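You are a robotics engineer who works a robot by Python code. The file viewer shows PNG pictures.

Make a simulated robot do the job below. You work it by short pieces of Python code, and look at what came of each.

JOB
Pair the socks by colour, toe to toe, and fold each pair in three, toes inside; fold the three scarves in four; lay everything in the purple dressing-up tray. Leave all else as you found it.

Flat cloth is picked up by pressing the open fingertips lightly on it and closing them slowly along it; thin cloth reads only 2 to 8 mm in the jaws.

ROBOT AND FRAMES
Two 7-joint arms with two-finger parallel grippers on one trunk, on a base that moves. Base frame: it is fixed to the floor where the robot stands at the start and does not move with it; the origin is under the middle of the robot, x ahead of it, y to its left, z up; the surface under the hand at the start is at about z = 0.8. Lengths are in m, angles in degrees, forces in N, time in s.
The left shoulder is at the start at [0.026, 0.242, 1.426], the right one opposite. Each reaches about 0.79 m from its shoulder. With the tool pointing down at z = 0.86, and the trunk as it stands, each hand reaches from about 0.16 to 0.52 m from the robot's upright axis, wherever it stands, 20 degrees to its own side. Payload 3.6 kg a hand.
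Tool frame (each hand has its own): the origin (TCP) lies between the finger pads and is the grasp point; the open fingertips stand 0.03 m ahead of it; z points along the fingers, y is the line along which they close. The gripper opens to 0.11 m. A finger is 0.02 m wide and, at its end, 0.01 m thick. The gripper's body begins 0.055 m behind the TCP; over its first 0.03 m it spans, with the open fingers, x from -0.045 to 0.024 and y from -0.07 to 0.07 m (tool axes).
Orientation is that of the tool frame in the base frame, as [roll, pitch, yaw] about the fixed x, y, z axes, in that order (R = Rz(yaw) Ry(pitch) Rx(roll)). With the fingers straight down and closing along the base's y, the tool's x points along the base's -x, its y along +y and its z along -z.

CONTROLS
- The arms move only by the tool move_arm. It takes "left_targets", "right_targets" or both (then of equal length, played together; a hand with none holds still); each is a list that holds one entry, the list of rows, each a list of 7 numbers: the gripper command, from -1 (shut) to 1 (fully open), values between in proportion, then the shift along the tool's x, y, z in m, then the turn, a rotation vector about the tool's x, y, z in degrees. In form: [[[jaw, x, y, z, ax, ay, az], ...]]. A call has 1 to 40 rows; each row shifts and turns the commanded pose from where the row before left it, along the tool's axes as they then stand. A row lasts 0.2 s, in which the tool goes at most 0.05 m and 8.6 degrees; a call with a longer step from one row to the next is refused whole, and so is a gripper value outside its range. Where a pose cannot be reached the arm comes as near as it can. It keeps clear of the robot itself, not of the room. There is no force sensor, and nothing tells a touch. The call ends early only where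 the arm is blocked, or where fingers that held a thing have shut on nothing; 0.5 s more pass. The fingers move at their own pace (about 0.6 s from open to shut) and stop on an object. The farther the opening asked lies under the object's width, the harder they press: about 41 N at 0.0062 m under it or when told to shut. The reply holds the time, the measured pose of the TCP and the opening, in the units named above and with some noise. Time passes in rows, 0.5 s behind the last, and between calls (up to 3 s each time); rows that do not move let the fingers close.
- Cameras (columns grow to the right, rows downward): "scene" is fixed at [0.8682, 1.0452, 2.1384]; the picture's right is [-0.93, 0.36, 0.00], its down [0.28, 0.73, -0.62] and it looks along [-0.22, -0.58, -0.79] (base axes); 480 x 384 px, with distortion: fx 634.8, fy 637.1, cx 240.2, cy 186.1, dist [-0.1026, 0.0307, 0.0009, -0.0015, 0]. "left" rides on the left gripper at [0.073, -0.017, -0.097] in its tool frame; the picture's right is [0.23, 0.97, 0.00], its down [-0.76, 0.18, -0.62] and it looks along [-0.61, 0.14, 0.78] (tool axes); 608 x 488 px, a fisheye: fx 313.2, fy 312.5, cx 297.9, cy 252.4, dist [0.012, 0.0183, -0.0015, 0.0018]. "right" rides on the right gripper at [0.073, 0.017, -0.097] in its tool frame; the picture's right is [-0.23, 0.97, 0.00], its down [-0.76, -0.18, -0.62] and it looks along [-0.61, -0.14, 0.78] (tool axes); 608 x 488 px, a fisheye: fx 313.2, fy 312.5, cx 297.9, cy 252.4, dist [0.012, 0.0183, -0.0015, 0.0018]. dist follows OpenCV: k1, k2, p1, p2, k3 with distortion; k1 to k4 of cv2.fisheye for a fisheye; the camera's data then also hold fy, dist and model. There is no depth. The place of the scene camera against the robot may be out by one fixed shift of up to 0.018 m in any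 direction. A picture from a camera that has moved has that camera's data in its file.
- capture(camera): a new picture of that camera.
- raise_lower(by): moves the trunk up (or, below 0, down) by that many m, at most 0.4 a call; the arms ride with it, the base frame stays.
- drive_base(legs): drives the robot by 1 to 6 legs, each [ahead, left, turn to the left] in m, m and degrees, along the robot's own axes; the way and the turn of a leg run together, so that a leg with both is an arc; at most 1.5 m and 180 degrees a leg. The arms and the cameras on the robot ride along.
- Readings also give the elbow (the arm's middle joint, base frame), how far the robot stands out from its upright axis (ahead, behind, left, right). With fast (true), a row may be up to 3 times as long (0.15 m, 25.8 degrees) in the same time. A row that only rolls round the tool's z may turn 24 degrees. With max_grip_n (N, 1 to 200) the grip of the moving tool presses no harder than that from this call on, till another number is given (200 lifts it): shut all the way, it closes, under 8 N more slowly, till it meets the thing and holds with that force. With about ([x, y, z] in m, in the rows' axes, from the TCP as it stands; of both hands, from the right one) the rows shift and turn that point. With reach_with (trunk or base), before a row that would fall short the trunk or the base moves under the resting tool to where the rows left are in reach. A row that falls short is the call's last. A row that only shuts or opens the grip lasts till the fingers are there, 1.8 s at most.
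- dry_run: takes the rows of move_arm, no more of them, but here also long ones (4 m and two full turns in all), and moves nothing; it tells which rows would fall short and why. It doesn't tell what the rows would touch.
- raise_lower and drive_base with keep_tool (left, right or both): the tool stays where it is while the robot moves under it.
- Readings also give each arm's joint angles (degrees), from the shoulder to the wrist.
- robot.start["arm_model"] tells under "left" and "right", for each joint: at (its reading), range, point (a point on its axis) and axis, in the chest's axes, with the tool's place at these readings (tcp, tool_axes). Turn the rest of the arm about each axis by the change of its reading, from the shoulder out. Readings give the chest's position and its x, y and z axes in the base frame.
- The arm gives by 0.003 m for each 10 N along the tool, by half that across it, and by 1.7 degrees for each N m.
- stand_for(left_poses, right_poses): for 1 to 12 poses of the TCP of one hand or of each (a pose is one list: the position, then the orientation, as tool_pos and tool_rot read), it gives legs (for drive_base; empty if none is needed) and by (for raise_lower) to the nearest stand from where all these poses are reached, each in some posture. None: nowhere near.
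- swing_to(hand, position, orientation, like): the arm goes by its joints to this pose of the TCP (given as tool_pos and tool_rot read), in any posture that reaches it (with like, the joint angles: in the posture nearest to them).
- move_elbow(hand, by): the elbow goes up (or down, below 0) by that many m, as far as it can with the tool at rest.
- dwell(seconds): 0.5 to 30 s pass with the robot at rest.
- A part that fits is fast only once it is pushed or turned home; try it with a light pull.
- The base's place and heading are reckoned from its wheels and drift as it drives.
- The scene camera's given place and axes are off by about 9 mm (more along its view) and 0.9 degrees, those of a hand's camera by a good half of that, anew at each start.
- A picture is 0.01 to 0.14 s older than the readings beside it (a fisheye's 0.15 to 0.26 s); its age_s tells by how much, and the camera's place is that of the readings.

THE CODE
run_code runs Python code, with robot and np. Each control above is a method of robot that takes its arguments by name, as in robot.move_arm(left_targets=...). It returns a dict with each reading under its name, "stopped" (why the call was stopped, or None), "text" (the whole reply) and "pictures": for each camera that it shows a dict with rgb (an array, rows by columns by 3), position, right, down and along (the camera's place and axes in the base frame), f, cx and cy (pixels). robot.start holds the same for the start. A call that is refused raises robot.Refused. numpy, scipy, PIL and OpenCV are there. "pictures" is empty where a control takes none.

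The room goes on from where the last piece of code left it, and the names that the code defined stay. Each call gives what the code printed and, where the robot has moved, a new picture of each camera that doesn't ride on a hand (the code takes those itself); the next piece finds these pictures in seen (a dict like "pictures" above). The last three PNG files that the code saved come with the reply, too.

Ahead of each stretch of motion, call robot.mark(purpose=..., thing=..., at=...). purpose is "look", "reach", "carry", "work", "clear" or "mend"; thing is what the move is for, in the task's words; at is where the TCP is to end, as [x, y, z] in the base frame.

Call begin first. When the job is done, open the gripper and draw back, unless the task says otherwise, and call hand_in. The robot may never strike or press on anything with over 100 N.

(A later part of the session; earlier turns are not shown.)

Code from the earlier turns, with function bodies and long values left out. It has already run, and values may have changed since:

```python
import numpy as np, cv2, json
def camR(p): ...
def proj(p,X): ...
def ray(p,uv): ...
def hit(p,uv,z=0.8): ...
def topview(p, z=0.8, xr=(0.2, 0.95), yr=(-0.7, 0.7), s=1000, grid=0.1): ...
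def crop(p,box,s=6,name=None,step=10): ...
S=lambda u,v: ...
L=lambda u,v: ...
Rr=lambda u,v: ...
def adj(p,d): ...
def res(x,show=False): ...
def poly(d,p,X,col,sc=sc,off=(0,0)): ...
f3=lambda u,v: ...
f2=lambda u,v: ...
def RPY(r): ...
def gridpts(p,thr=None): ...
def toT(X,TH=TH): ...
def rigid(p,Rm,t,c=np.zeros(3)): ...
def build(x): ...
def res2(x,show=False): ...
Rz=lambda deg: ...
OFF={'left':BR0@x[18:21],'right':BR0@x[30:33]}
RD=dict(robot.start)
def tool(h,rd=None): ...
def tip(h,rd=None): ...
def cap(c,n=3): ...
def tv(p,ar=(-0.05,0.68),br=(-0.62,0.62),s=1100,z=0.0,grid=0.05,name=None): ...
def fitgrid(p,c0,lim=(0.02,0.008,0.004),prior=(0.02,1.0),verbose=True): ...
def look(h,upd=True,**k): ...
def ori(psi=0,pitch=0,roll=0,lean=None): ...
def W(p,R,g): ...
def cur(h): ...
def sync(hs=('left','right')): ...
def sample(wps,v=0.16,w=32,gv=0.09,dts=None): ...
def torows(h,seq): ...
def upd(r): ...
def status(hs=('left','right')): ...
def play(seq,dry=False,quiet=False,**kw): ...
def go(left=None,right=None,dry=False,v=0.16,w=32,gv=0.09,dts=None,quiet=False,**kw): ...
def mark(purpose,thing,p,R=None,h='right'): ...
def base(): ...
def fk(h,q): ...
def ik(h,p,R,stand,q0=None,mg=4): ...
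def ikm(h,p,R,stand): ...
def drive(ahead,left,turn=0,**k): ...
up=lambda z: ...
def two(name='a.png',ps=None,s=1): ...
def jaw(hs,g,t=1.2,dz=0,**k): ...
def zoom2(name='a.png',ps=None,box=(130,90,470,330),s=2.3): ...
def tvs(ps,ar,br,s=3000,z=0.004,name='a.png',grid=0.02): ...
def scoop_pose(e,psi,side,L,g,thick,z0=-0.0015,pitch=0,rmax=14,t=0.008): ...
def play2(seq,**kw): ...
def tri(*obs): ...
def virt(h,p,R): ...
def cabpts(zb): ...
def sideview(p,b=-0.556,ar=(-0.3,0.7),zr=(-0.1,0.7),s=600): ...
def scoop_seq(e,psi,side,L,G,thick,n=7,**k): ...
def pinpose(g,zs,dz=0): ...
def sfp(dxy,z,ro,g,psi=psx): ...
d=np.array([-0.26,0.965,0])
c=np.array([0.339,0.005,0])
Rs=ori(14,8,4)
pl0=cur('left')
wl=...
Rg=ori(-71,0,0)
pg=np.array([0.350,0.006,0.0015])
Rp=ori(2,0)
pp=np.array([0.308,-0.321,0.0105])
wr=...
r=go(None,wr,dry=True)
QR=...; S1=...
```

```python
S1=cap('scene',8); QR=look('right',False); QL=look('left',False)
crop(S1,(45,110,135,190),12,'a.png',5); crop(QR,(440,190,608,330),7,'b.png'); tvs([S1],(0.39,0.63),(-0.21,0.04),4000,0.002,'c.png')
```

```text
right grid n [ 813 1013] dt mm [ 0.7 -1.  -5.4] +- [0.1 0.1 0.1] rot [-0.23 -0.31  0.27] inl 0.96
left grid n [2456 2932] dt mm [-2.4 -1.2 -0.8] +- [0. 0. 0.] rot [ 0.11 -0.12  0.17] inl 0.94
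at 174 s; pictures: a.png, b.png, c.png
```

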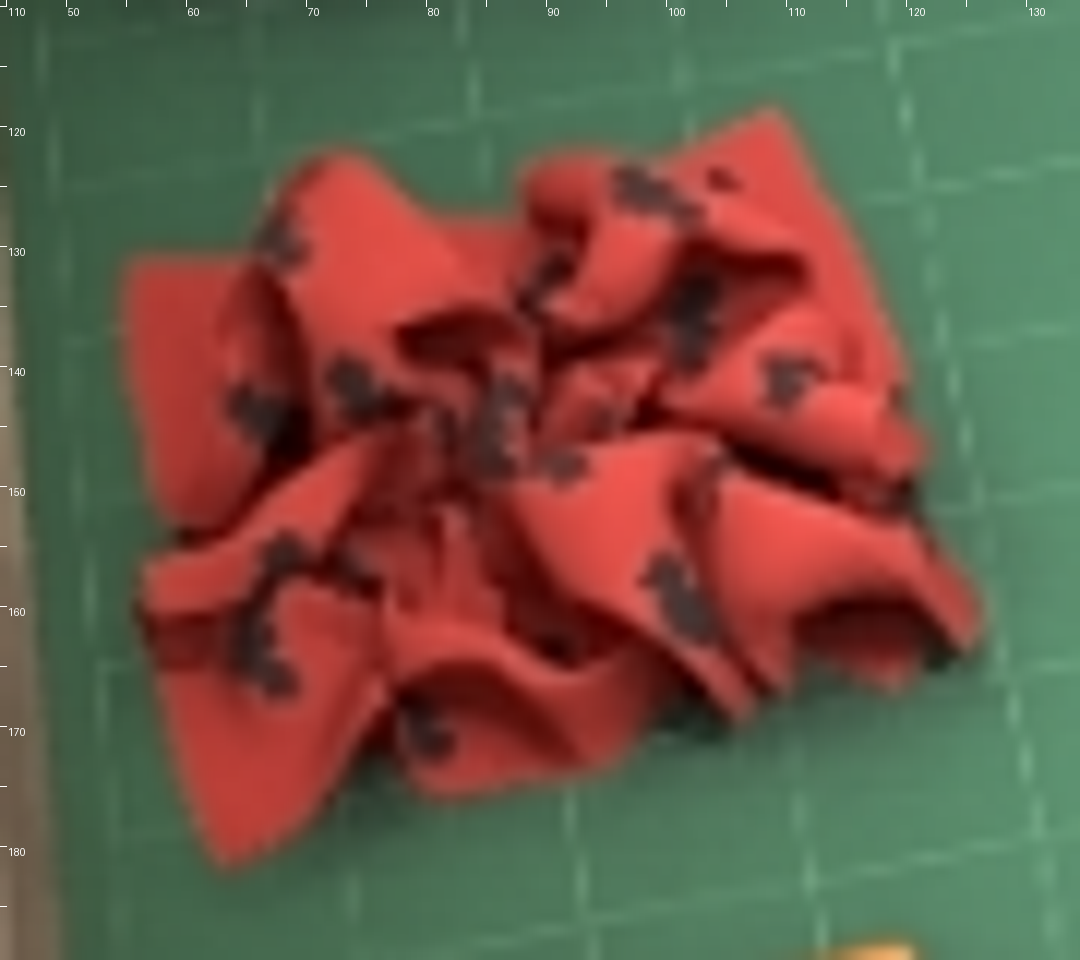

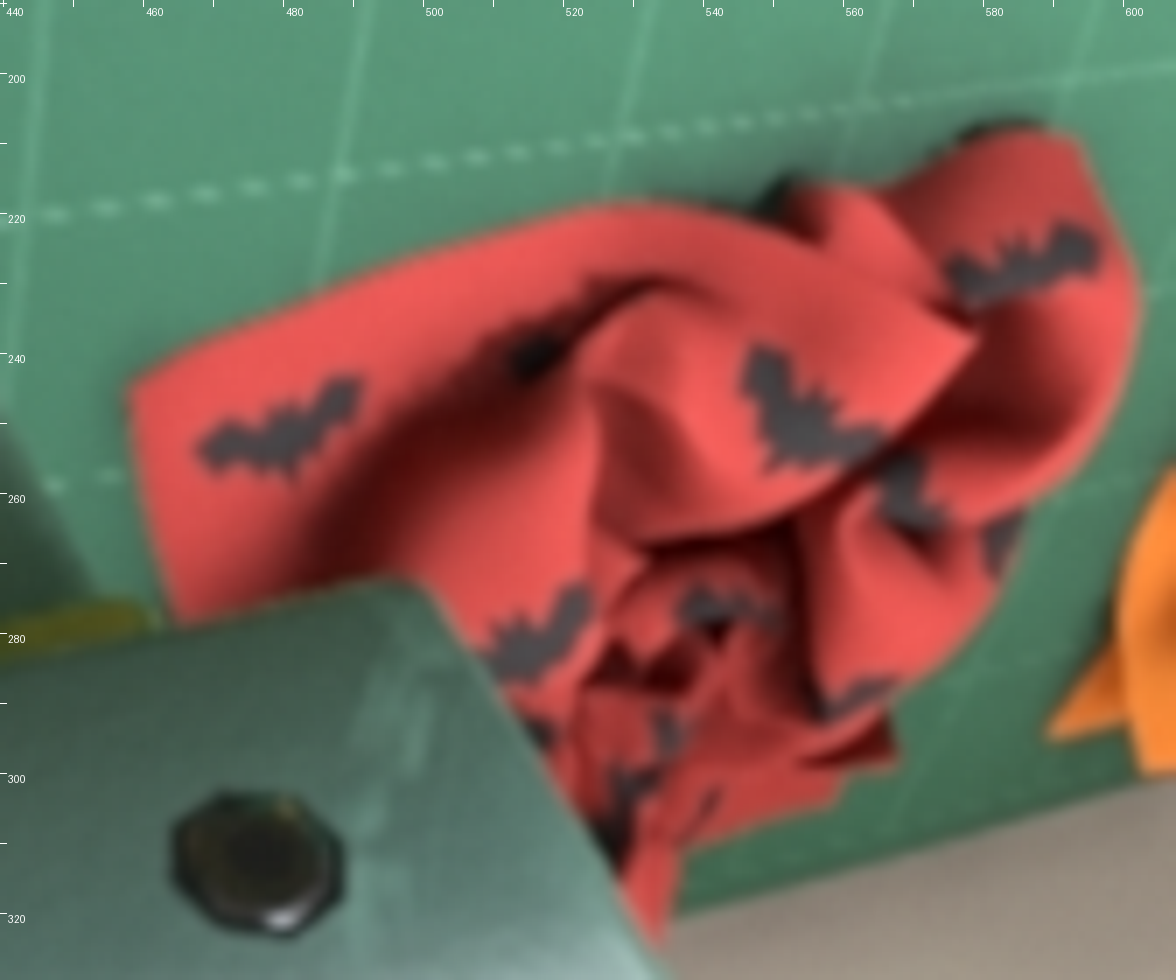

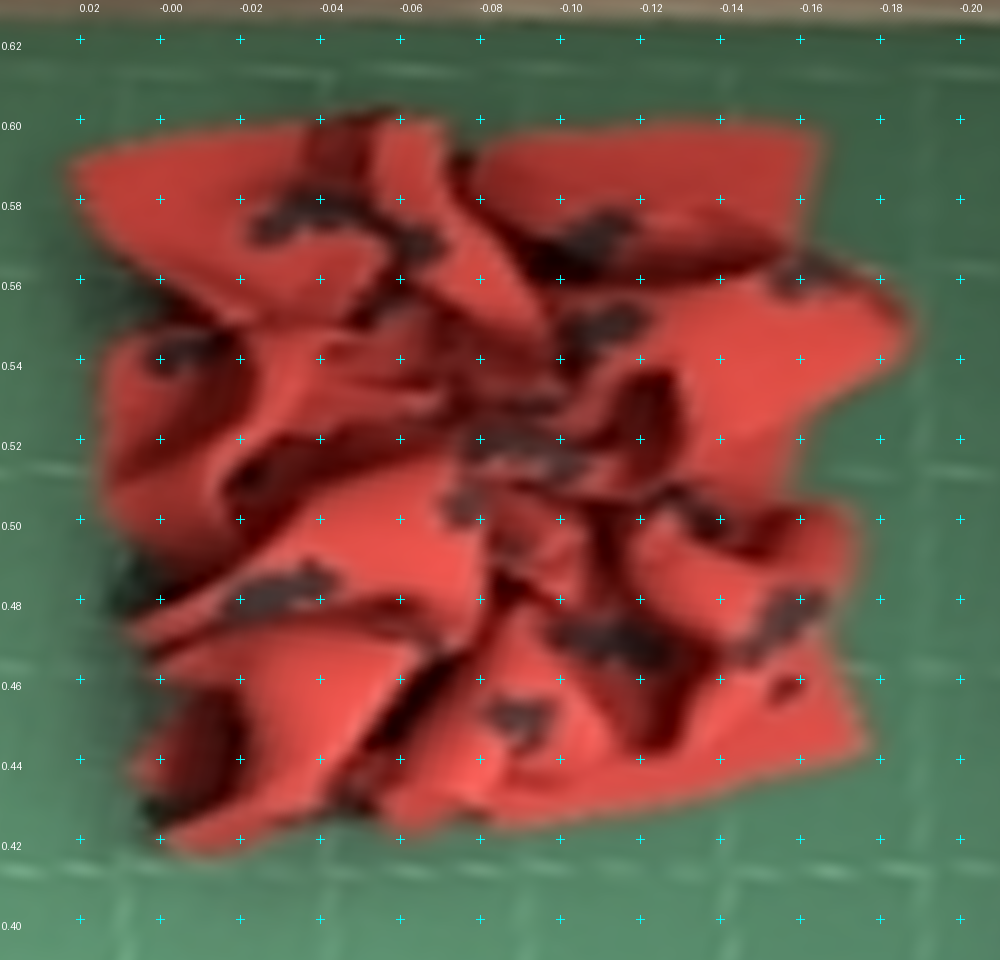

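```python
sync(); OFF['left']+=[-0.001,-0.001,0]
RL=ori(-18,24); RR=ori(3,14)
mark('reach','near corners of the red scarf',(0.43,-0.012,0.003),RL,'left')
wl=[W((0.33,0.11,0.095),ori(-16,17),.036),W((0.41,-0.005,0.06),RL,.032)]
wr=[W((0.345,-0.26,0.125),ori(2,6),.05),W((0.385,-0.205,0.10),ori(3,12,4),.028)]
r=go(wl,wr,dry=True)
if 'every row' in r['text']:
    go(wl,wr,v=[.18,.14])
    QL=look('left'); QR=look('right'); zoom2(box=(110,70,500,300),s=2); S1=cap('scene',4)
```

```text
12 rows: every row is in reach
t 177.6 rows 12
left tip [ 0.4098 -0.006   0.0606] err mm [-0.2 -1.   0.6] rot [ 0.2 -0.  -0.3] gap 0.0333 elbow [0.13 0.24 0.29] q [55.1, 4.1, -65.5, 65.1, 55.9, -82.3, 60.5]
right tip [ 0.3847 -0.2052  0.1   ] err mm [-0.3 -0.2  0. ] rot [-0.1  0.4 -0.2] gap 0.0277 elbow [ 0.15 -0.4   0.44] q [89.7, 36.4, -113.6, 84.8, -115.4, 61.6, -146.2]
left grid n [1101 1262] dt mm [-1.5 -0.4 -0.8] +- [0.1 0.  0. ] rot [ 0.25 -0.15  0.1 ] inl 0.89
right grid n [994 986] dt mm [ 0.2 -0.4 -1.2] +- [0.1 0.1 0.1] rot [-0.13 -0.19  0.35] inl 0.89
at 178 s; pictures: scene, a.png
```

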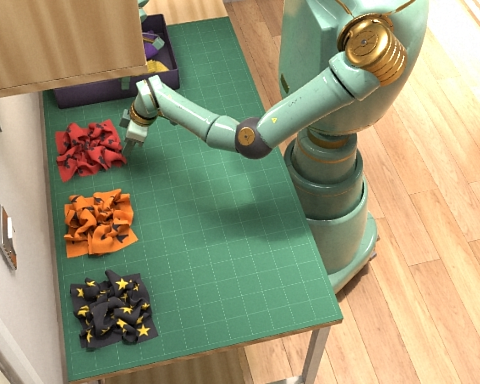

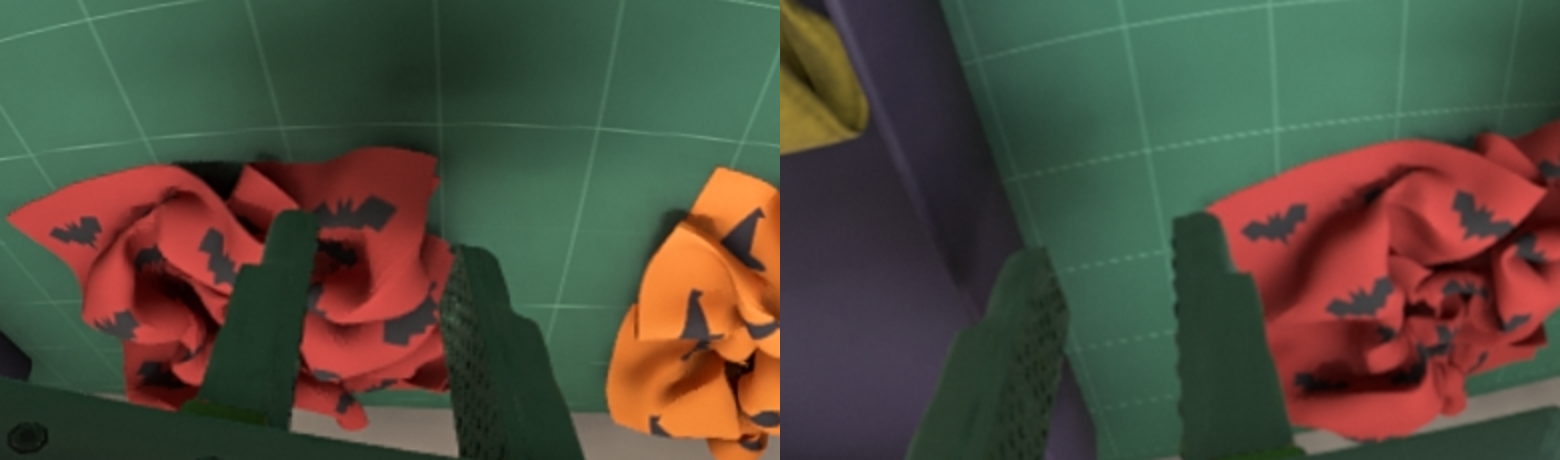

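```python
crop(QL,(220,120,360,250),8,'a.png')
print(tri((QL,(328,148)),(S1,(125.5,163.5))))
print(hit(QL,[(114,178)],0.002).round(4),hit(S1,[(109,118.5)],0.002).round(4))
print(tri((QL,(320,190)),(S1,(116,159))))
```

```text
(array([0.4194, 0.0056, 0.0089]), np.float64(0.0002))
[[ 0.4441 -0.1747  0.002 ]] [[ 0.4428 -0.177   0.002 ]]
(array([ 4.413e-01, -2.000e-04,  2.580e-02]), np.float64(0.0011))
at 178 s; pictures: a.png
```

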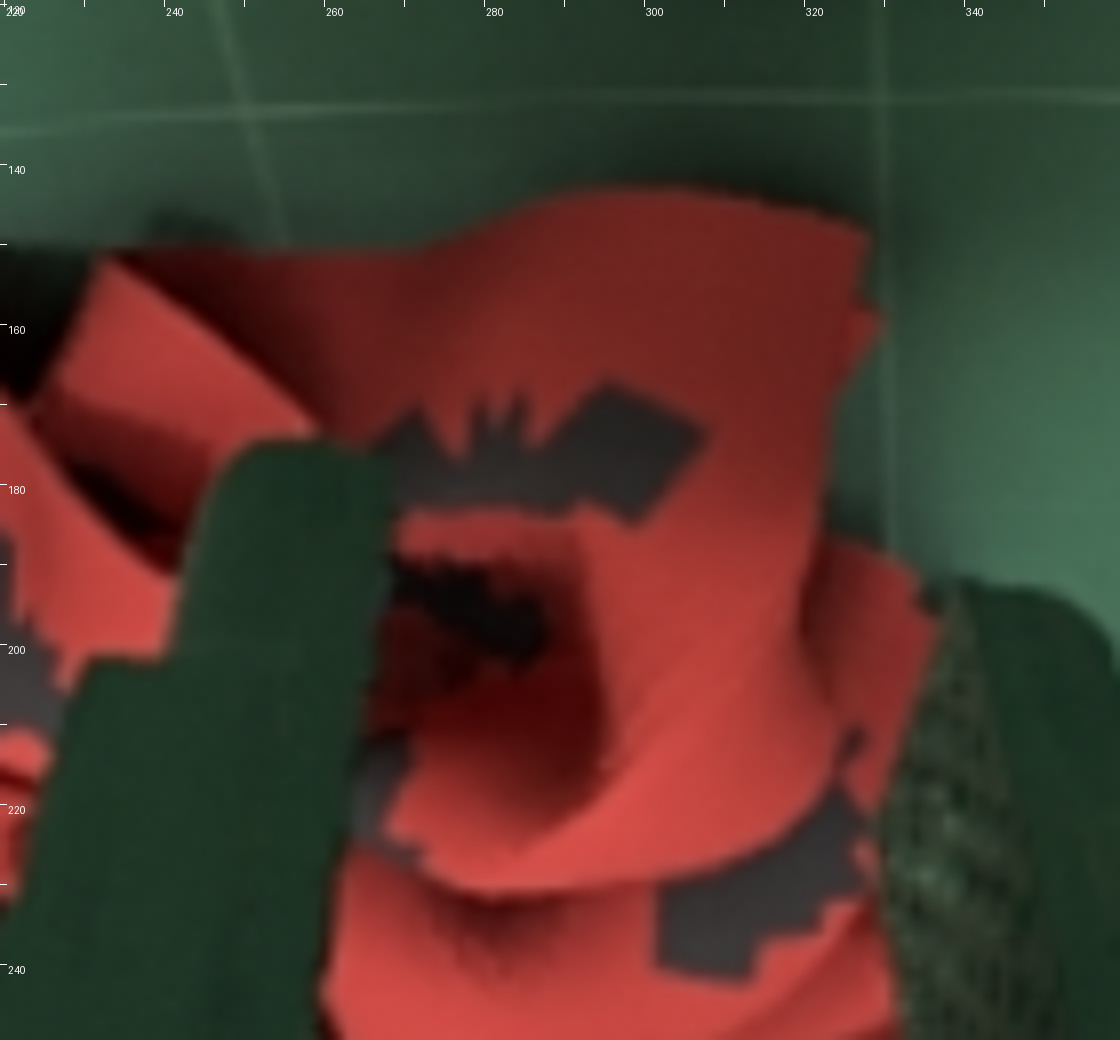

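```python
sync(['left'])
RL=ori(-10,24); gL=np.array([0.436,-0.0145,0.0045])
r=go([W(gL+[-0.004,0,.022],RL,.028),W(gL,RL,.028)],dry=True)
go([W(gL+[-0.004,0,.022],RL,.028),W(gL,RL,.028)],v=[.08,.05])
QL=cap('left'); zoom2('b.png',ps=[QL],box=(170,110,430,300),s=3.5)
def pinch(hs,n=5,rise=0.0012):
    seq={}
    for h in hs:
        p,R,g=cur(h); gs=list(np.linspace(g,0.006,n)[1:])+[0]
        seq[h]=[W(p+up(rise*(i+1)/n)+R[:,0]*[1,1,0]*0.0003*(i+1),R,gg) for i,gg in enumerate(gs)]
    play2(seq)
mark('work','near left corner of the red scarf',gL,RL,'left')
pinch(['left']); QL=cap('left'); zoom2(ps=[QL],box=(170,110,430,300),s=3.5)
```

```text
4 rows: every row is in reach
t 179.2 rows 7
left tip [ 0.4356 -0.014   0.0066] err mm [-0.4  0.5  2.1] rot [-0.   0.1  0.2] gap 0.0274 elbow [0.13 0.17 0.3 ] q [57.3, -8.3, -66.6, 36.1, 48.8, -65.4, 55.6]
t 181.9
left tip [ 0.4356 -0.014   0.0072] err mm [0.9 0.2 1.5] rot [-0.2 -0.4  0.4] gap 0.0029 elbow [0.13 0.18 0.3 ] q [56.9, -7.8, -66.8, 37.6, 48.1, -65.9, 56.7]
at 182 s; pictures: scene, b.png, a.png
```

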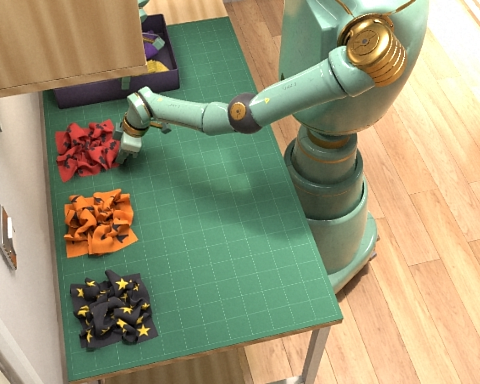

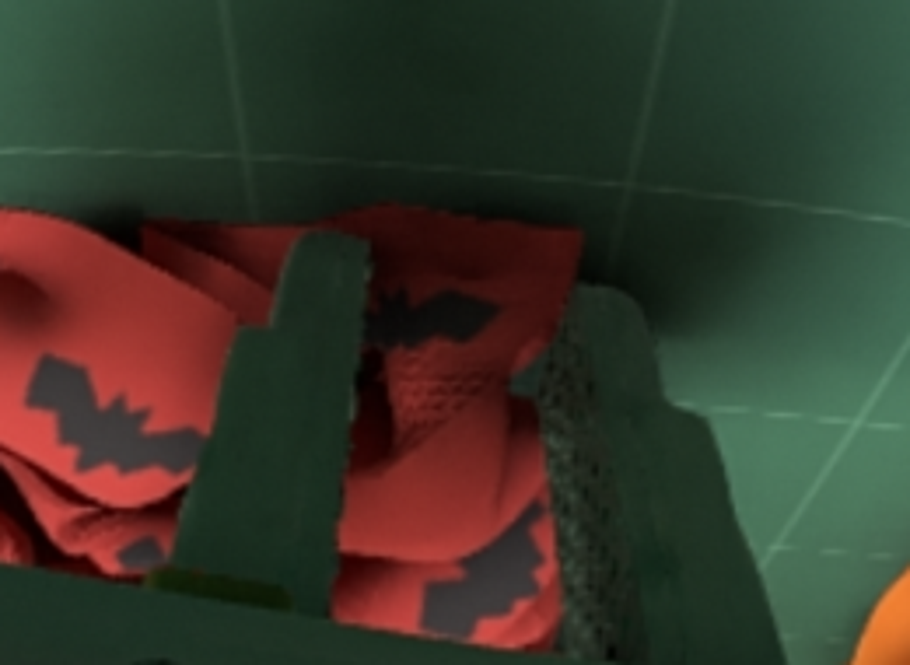

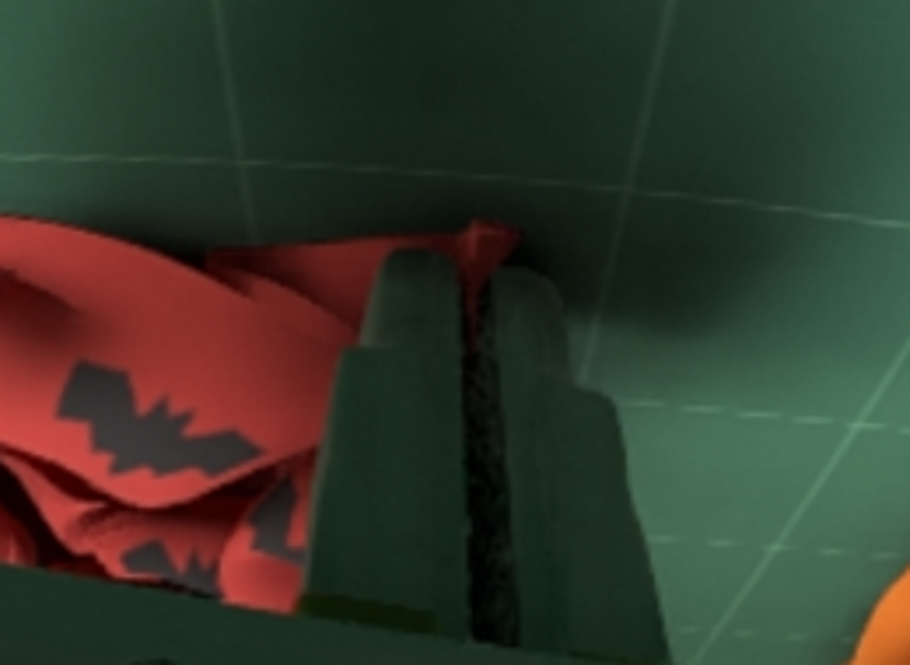

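```python
RR=ori(5,15); gR=np.array([0.456,-0.157,0.0035])
wl=[W((0.428,-0.002,0.03),ori(-10,24),0),W((0.40,0.045,0.055),ori(-8,20),0)]
wr=[W((0.41,-0.19,0.08),ori(4,14,2),.028),W(gR+[-0.006,0,.035],RR,.028)]
mark('reach','near right corner of the red scarf',gR,RR)
r=go(wl,wr,dry=True)
if 'every row' in r['text']:
    go(wl,wr,v=[.08,.09])
    QL=look('left',False); QR=look('right'); two(s=1.3); S1=cap('scene',4); crop(S1,(45,100,155,200),10,'b.png')
```

```text
5 rows: every row is in reach
t 184.0 rows 8
left tip [0.3996 0.0453 0.0549] err mm [-0.4  0.3 -0.1] rot [ 0.  -0.   0.4] gap 0.0025 elbow [0.13 0.27 0.28] q [53.4, 9.1, -62.8, 70.1, 59.0, -90.7, 70.1]
right tip [ 0.449  -0.1566  0.0378] err mm [-1.   0.4 -0.7] rot [-0.   0.5 -0.2] gap 0.0277 elbow [ 0.18 -0.3   0.39] q [80.1, 16.9, -112.0, 54.9, -113.0, 57.5, -153.7]
left grid n [1086 1372] dt mm [-0.5 -0.2  0.6] +- [0.1 0.  0. ] rot [ 0.19 -0.38  0.27] inl 0.79
right grid n [440 632] dt mm [0.  1.  0.3] +- [0.  0.1 0.1] rot [-0.03 -0.12  0.37] inl 0.85
at 184 s; pictures: scene, a.png, b.png
```

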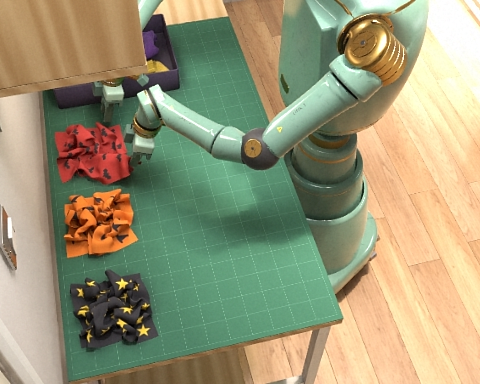

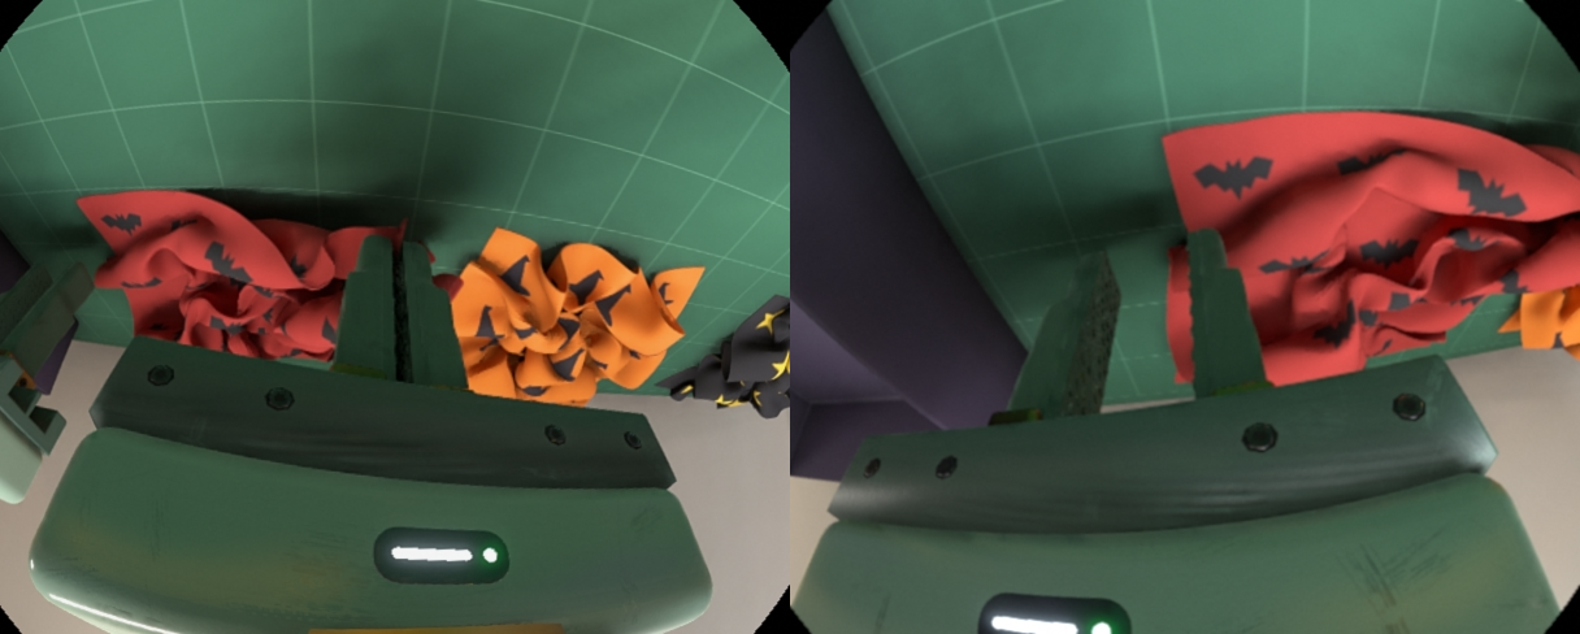

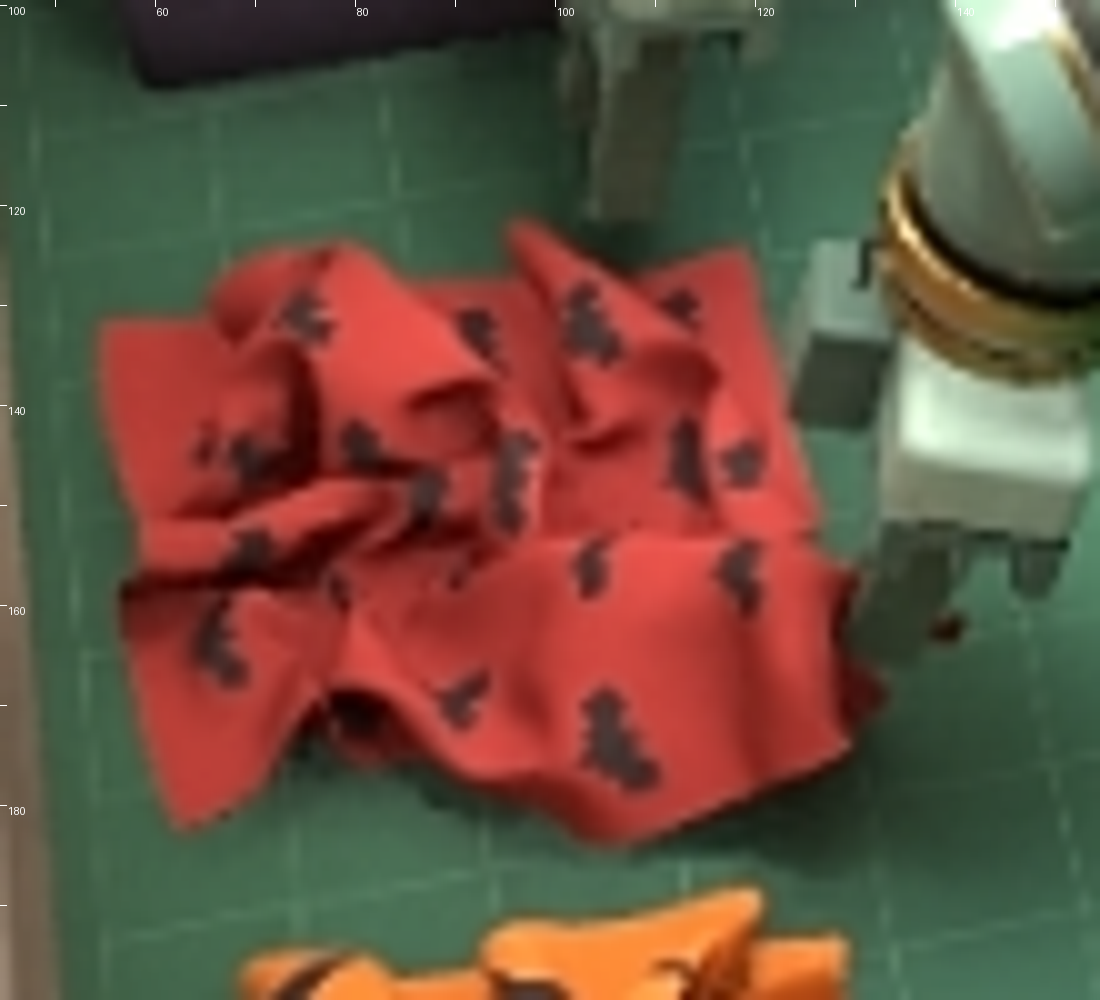

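```python
print(tri((QR,(286.5,104)),(QL,(59,155)),(S1,(119,124.5))))
tvs([QR,S1],(0.39,0.52),(-0.2,0.08),2700,0.003,'b.png',grid=0.01*2)
crop(cap('scene',10),(110,140,150,190),20,'a.png',5)
```

```text
(array([ 0.4182, -0.1457,  0.0038]), np.float64(0.0011))
at 184 s; pictures: b.png, a.png
```

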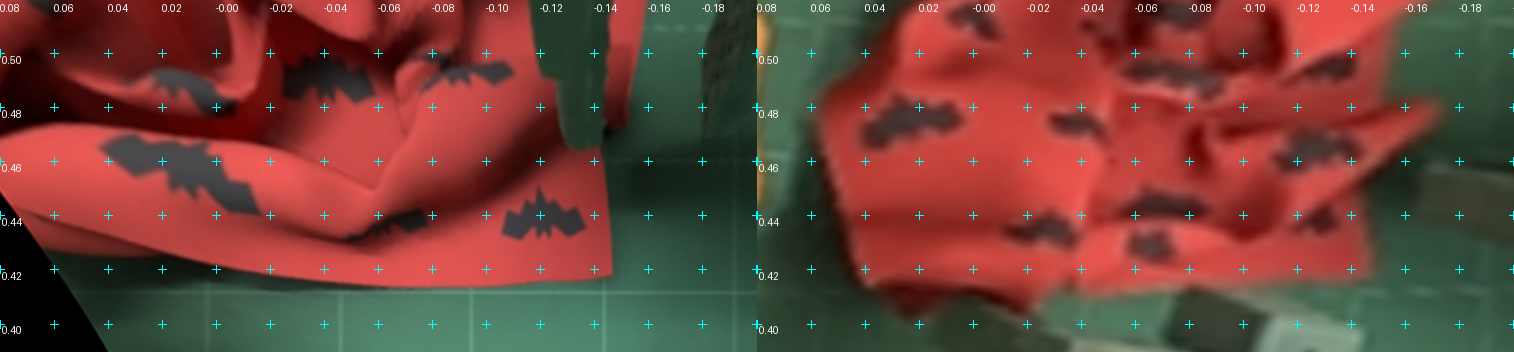

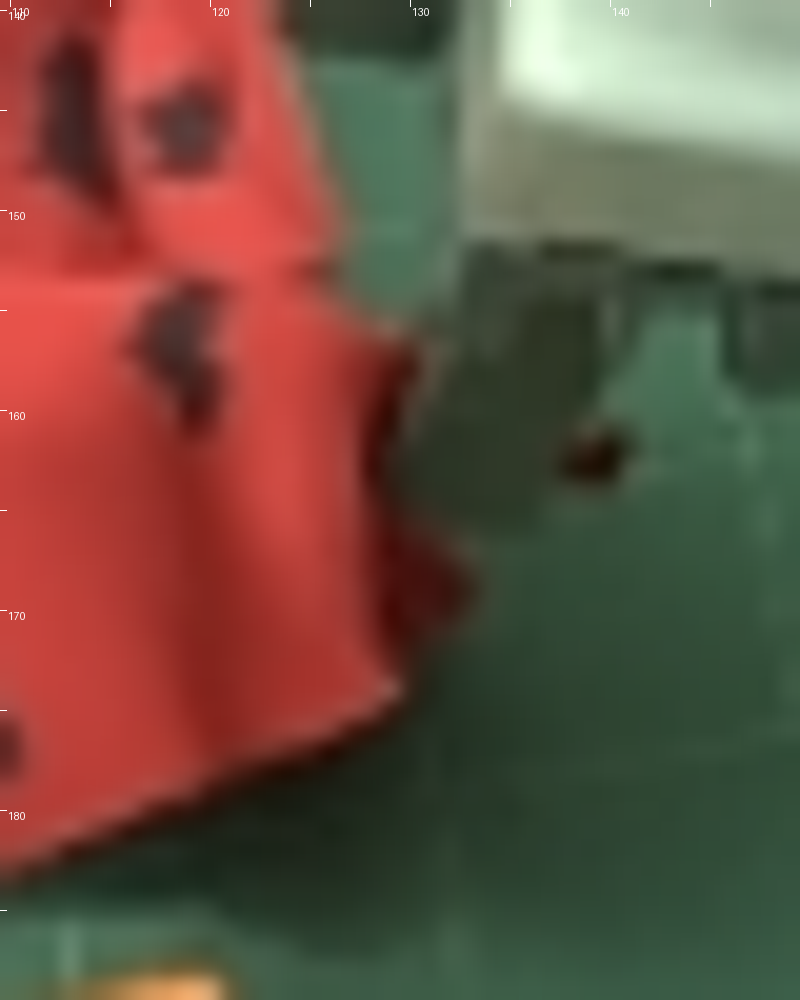

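```python
sync(['right']); RR=ori(0,12); gR=np.array([0.434,-0.127,0.0025])
wr=[W(gR+[-0.002,0,.02],RR,.028),W(gR,RR,.028)]
r=go(None,wr,dry=True)
if 'every row' in r['text']:
    go(None,wr,v=[.08,.05]); QR=cap('right'); zoom2('b.png',ps=[QR],box=(170,110,430,300),s=3.5)
    mark('work','near right corner of the red scarf',gR,RR)
    pinch(['right']); QR=cap('right'); zoom2(ps=[QR],box=(170,110,430,300),s=3.5)
```

```text
4 rows: every row is in reach
t 185.8 rows 7
right tip [ 0.4339 -0.127   0.005 ] err mm [-0.1 -0.   2.5] rot [ 0.2 -0.2  0.3] gap 0.0276 elbow [ 0.18 -0.27  0.36] q [75.8, 9.9, -112.2, 46.9, -112.8, 58.6, -149.1]
t 192.6
right tip [ 0.434  -0.1271  0.0053] err mm [ 1.4 -0.1  1.6] rot [ 0.1 -0.3  0.3] gap 0.008 elbow [ 0.18 -0.27  0.37] q [75.9, 10.2, -112.3, 47.6, -113.1, 58.5, -148.5]
at 193 s; pictures: scene, b.png, a.png
```

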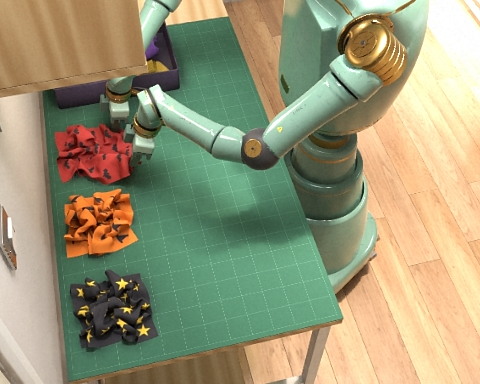

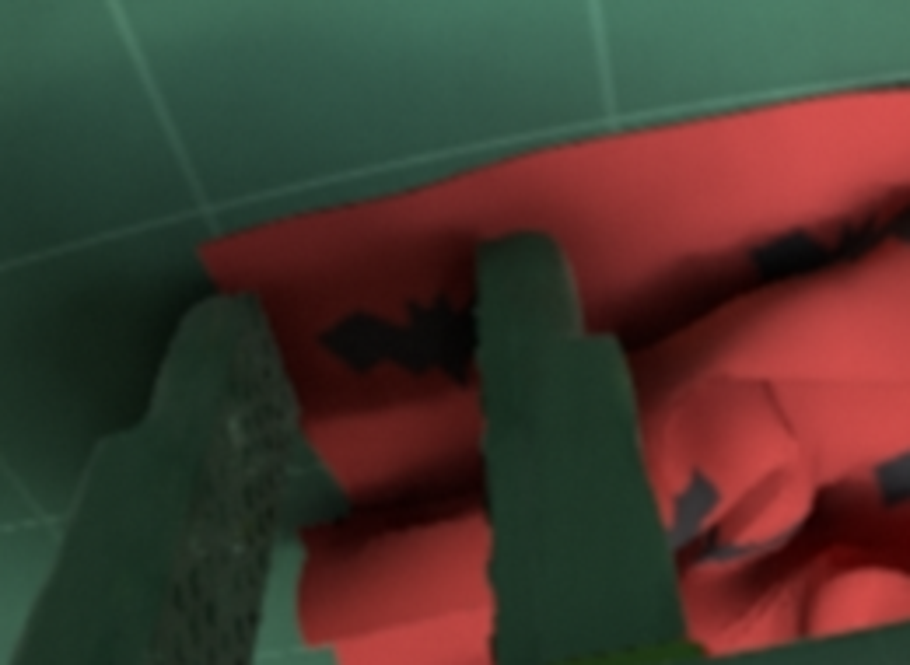

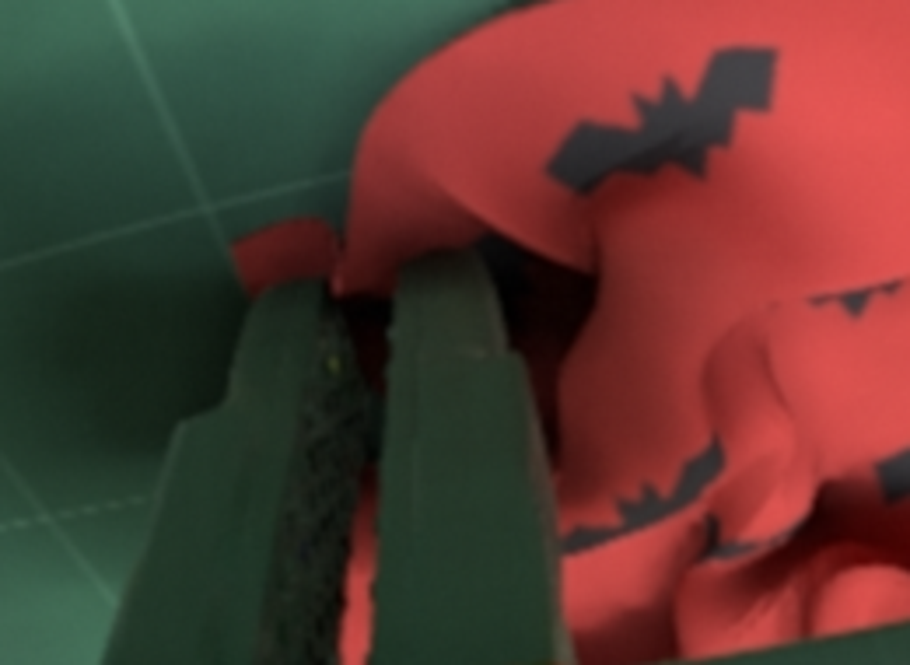

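```python
QL=cap('left'); QR=cap('right'); two(s=1.3); S1=cap('scene',6); crop(S1,(45,100,155,200),10,'b.png'); crop(QL,(30,110,230,260),6,'c.png'); print(RD['text'])
```

```text
t: 192.6
left_tool_pos: [0.7184, -0.002, 0.8838]
left_tool_rot: [179.8, 20.1, 163.9]
left_finger_gap: 0.0025
left_joint angles: [53.3, 9.0, -62.9, 69.9, 58.8, -90.5, 70.0]
left_elbow: [0.483, 0.2481, 1.079]
right_tool_pos: [0.7284, -0.1847, 0.8318]
right_tool_rot: [-180.0, 12.3, 172.0]
right_finger_gap: 0.008
right_joint angles: [75.9, 10.2, -112.3, 47.6, -113.1, 58.5, -148.5]
right_elbow: [0.4651, -0.289, 1.1649]
right joints allow a turn about the tool's z of: [340.0, -20.0]
trunk travel left (down, up): [-0.39, 0.373]
robot x, y, heading: [0.161, 0.0214, -6.9]
stands out: [0.62, 0.32, 0.34, 0.35]
chest position: [0.1891, 0.0177, 1.2764]
chest axes: [[0.9891, -0.1239, -0.0794], [0.1243, 0.9922, 0.0001], [0.0787, -0.0099, 0.9968]]
at 193 s; pictures: a.png, b.png, c.png
```

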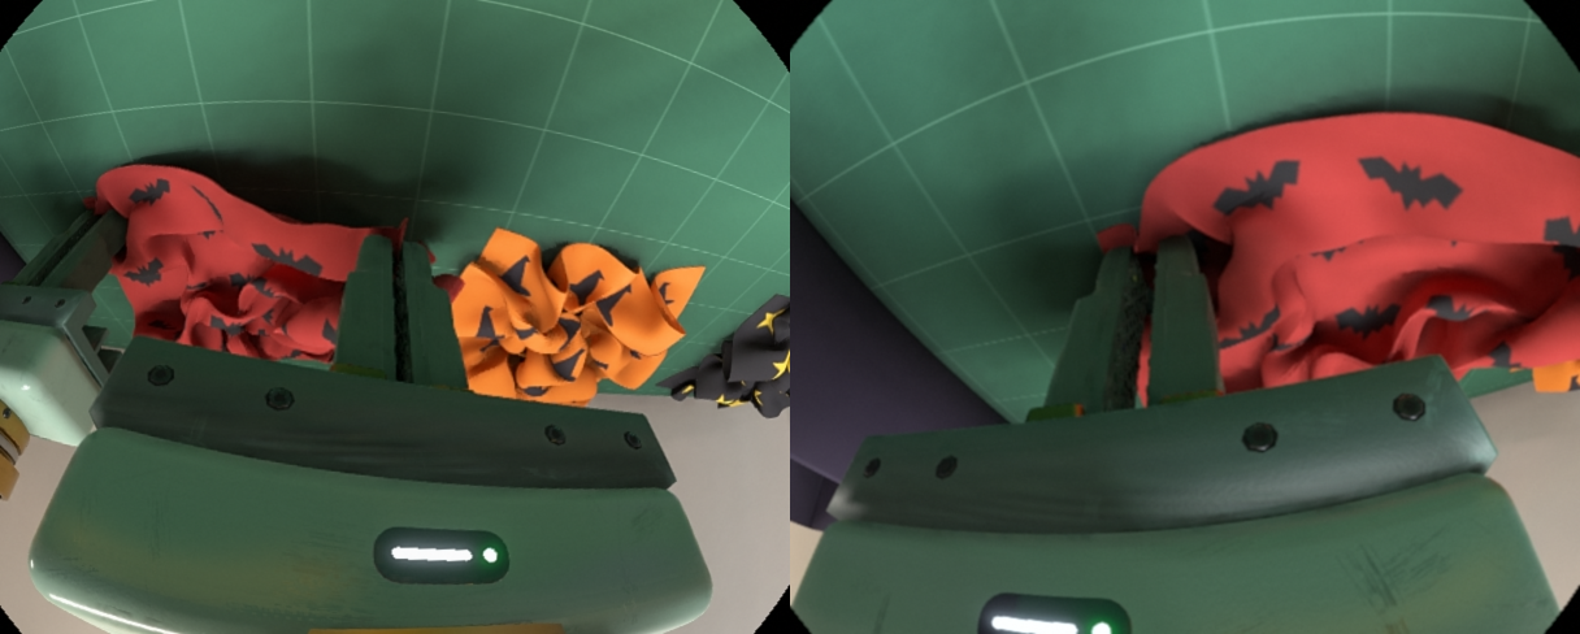

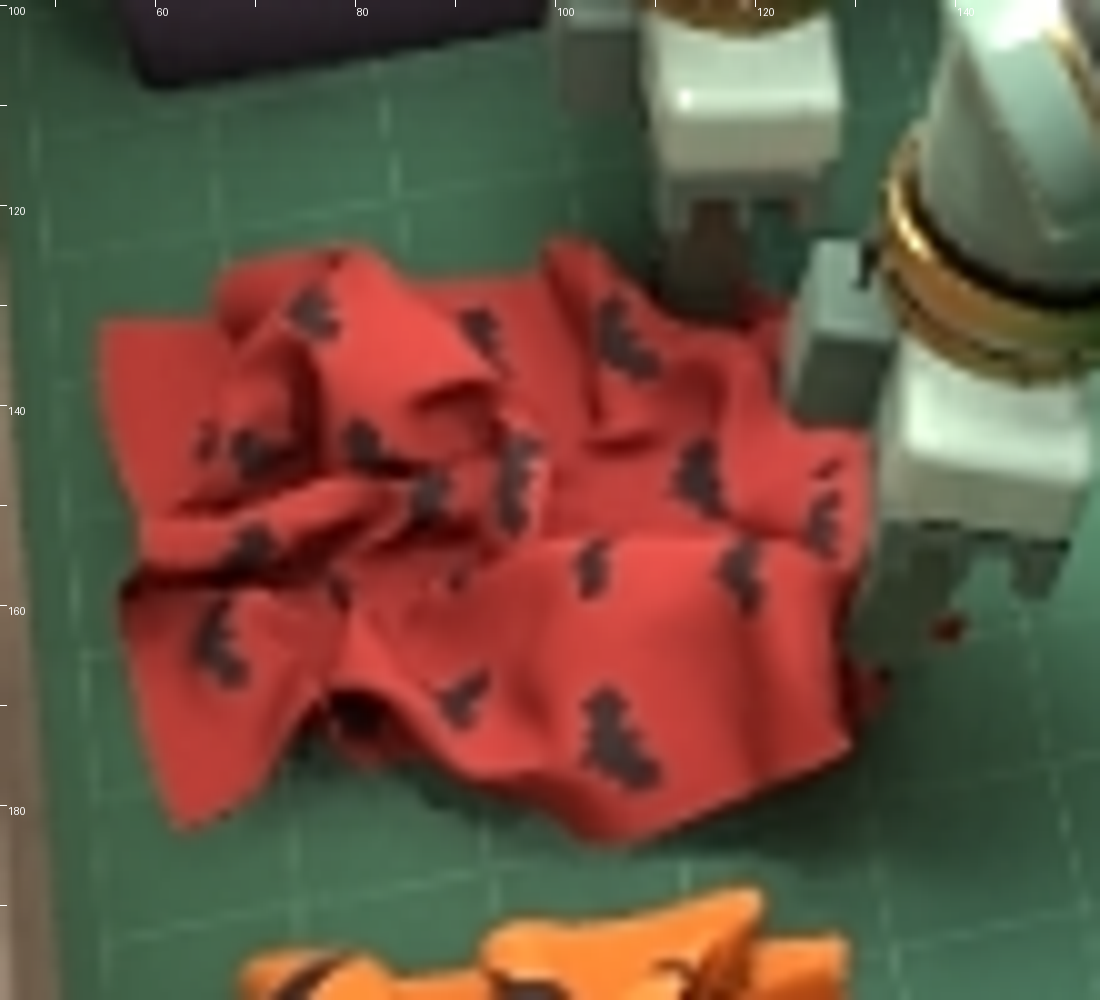

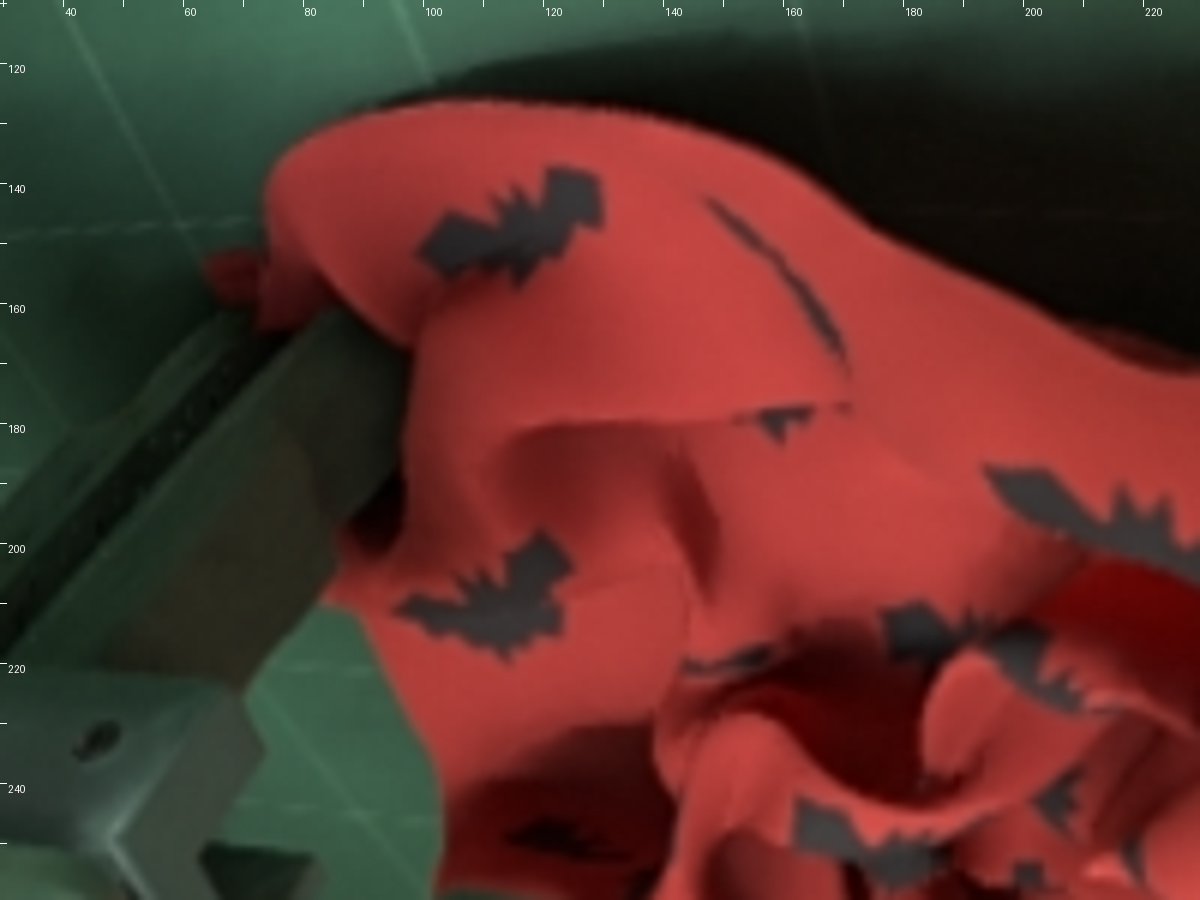

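```python
mark('carry','red scarf',(0.40,-0.14,0.055))
try:
    go([W((0.385,0.055,0.07),ori(-6,18),0)],[W((0.405,-0.135,0.06),ori(0,12),0)],v=0.07)
except RuntimeError as e: print(e)
QL=cap('left'); QR=cap('right'); two(s=1.3); S1=cap('scene',6); crop(S1,(45,90,165,200),9,'b.png')
```

```text
t 194.4 rows 7
left tip [0.3849 0.0561 0.0693] err mm [-0.1  1.1 -0.7] rot [-0.3 -0.2  0.1] gap 0.0025 elbow [0.12 0.28 0.28] q [52.8, 11.2, -61.4, 75.9, 62.8, -98.3, 76.1]
right tip [ 0.4049 -0.1357  0.0605] err mm [-0.1 -0.7  0.5] rot [ 0.1 -0.2  0.3] gap 0.0019 elbow [ 0.18 -0.32  0.42] q [85.4, 20.1, -115.1, 71.2, -118.6, 63.0, -136.6]
at 194 s; pictures: scene, a.png, b.png
```

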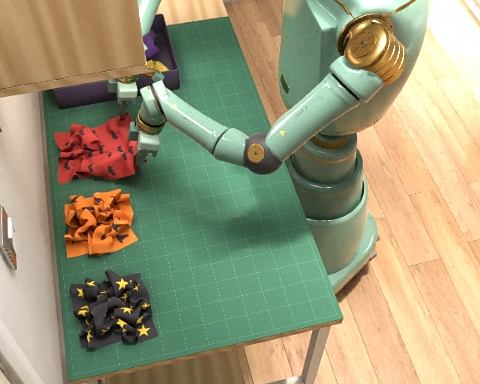

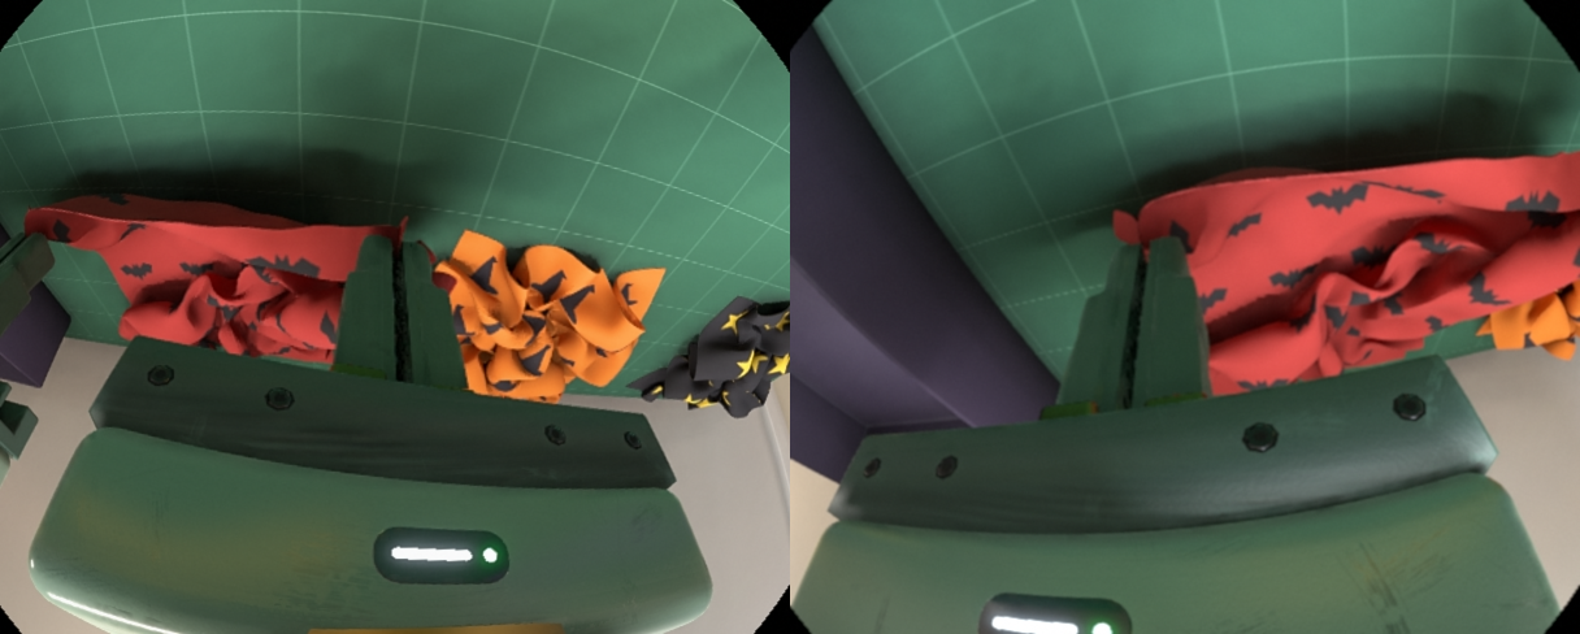

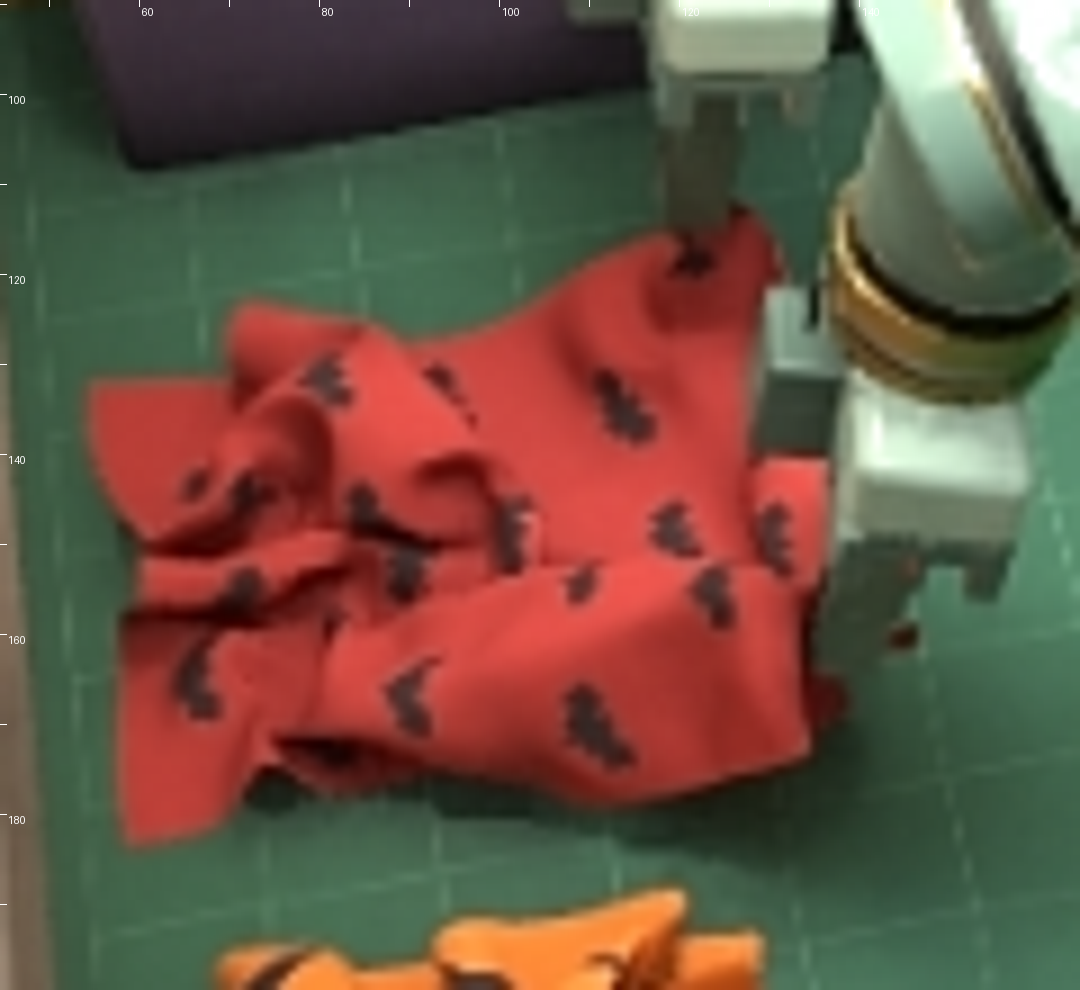

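```python
QL=look('left',False); QR=look('right',False)
crop(QL,(0,130,340,230),4,'a.png'); crop(QR,(230,95,608,215),4,'b.png')
```

```text
left grid n [1406 1398] dt mm [-0.  -0.3  0.6] +- [0.  0.1 0. ] rot [ 0.27 -0.28 -0.12] inl 0.85
right grid n [708 804] dt mm [ 0.3 -0.3 -0.9] +- [0.1 0.1 0.1] rot [-0.07 -0.14  0.33] inl 0.82
at 194 s; pictures: a.png, b.png
```

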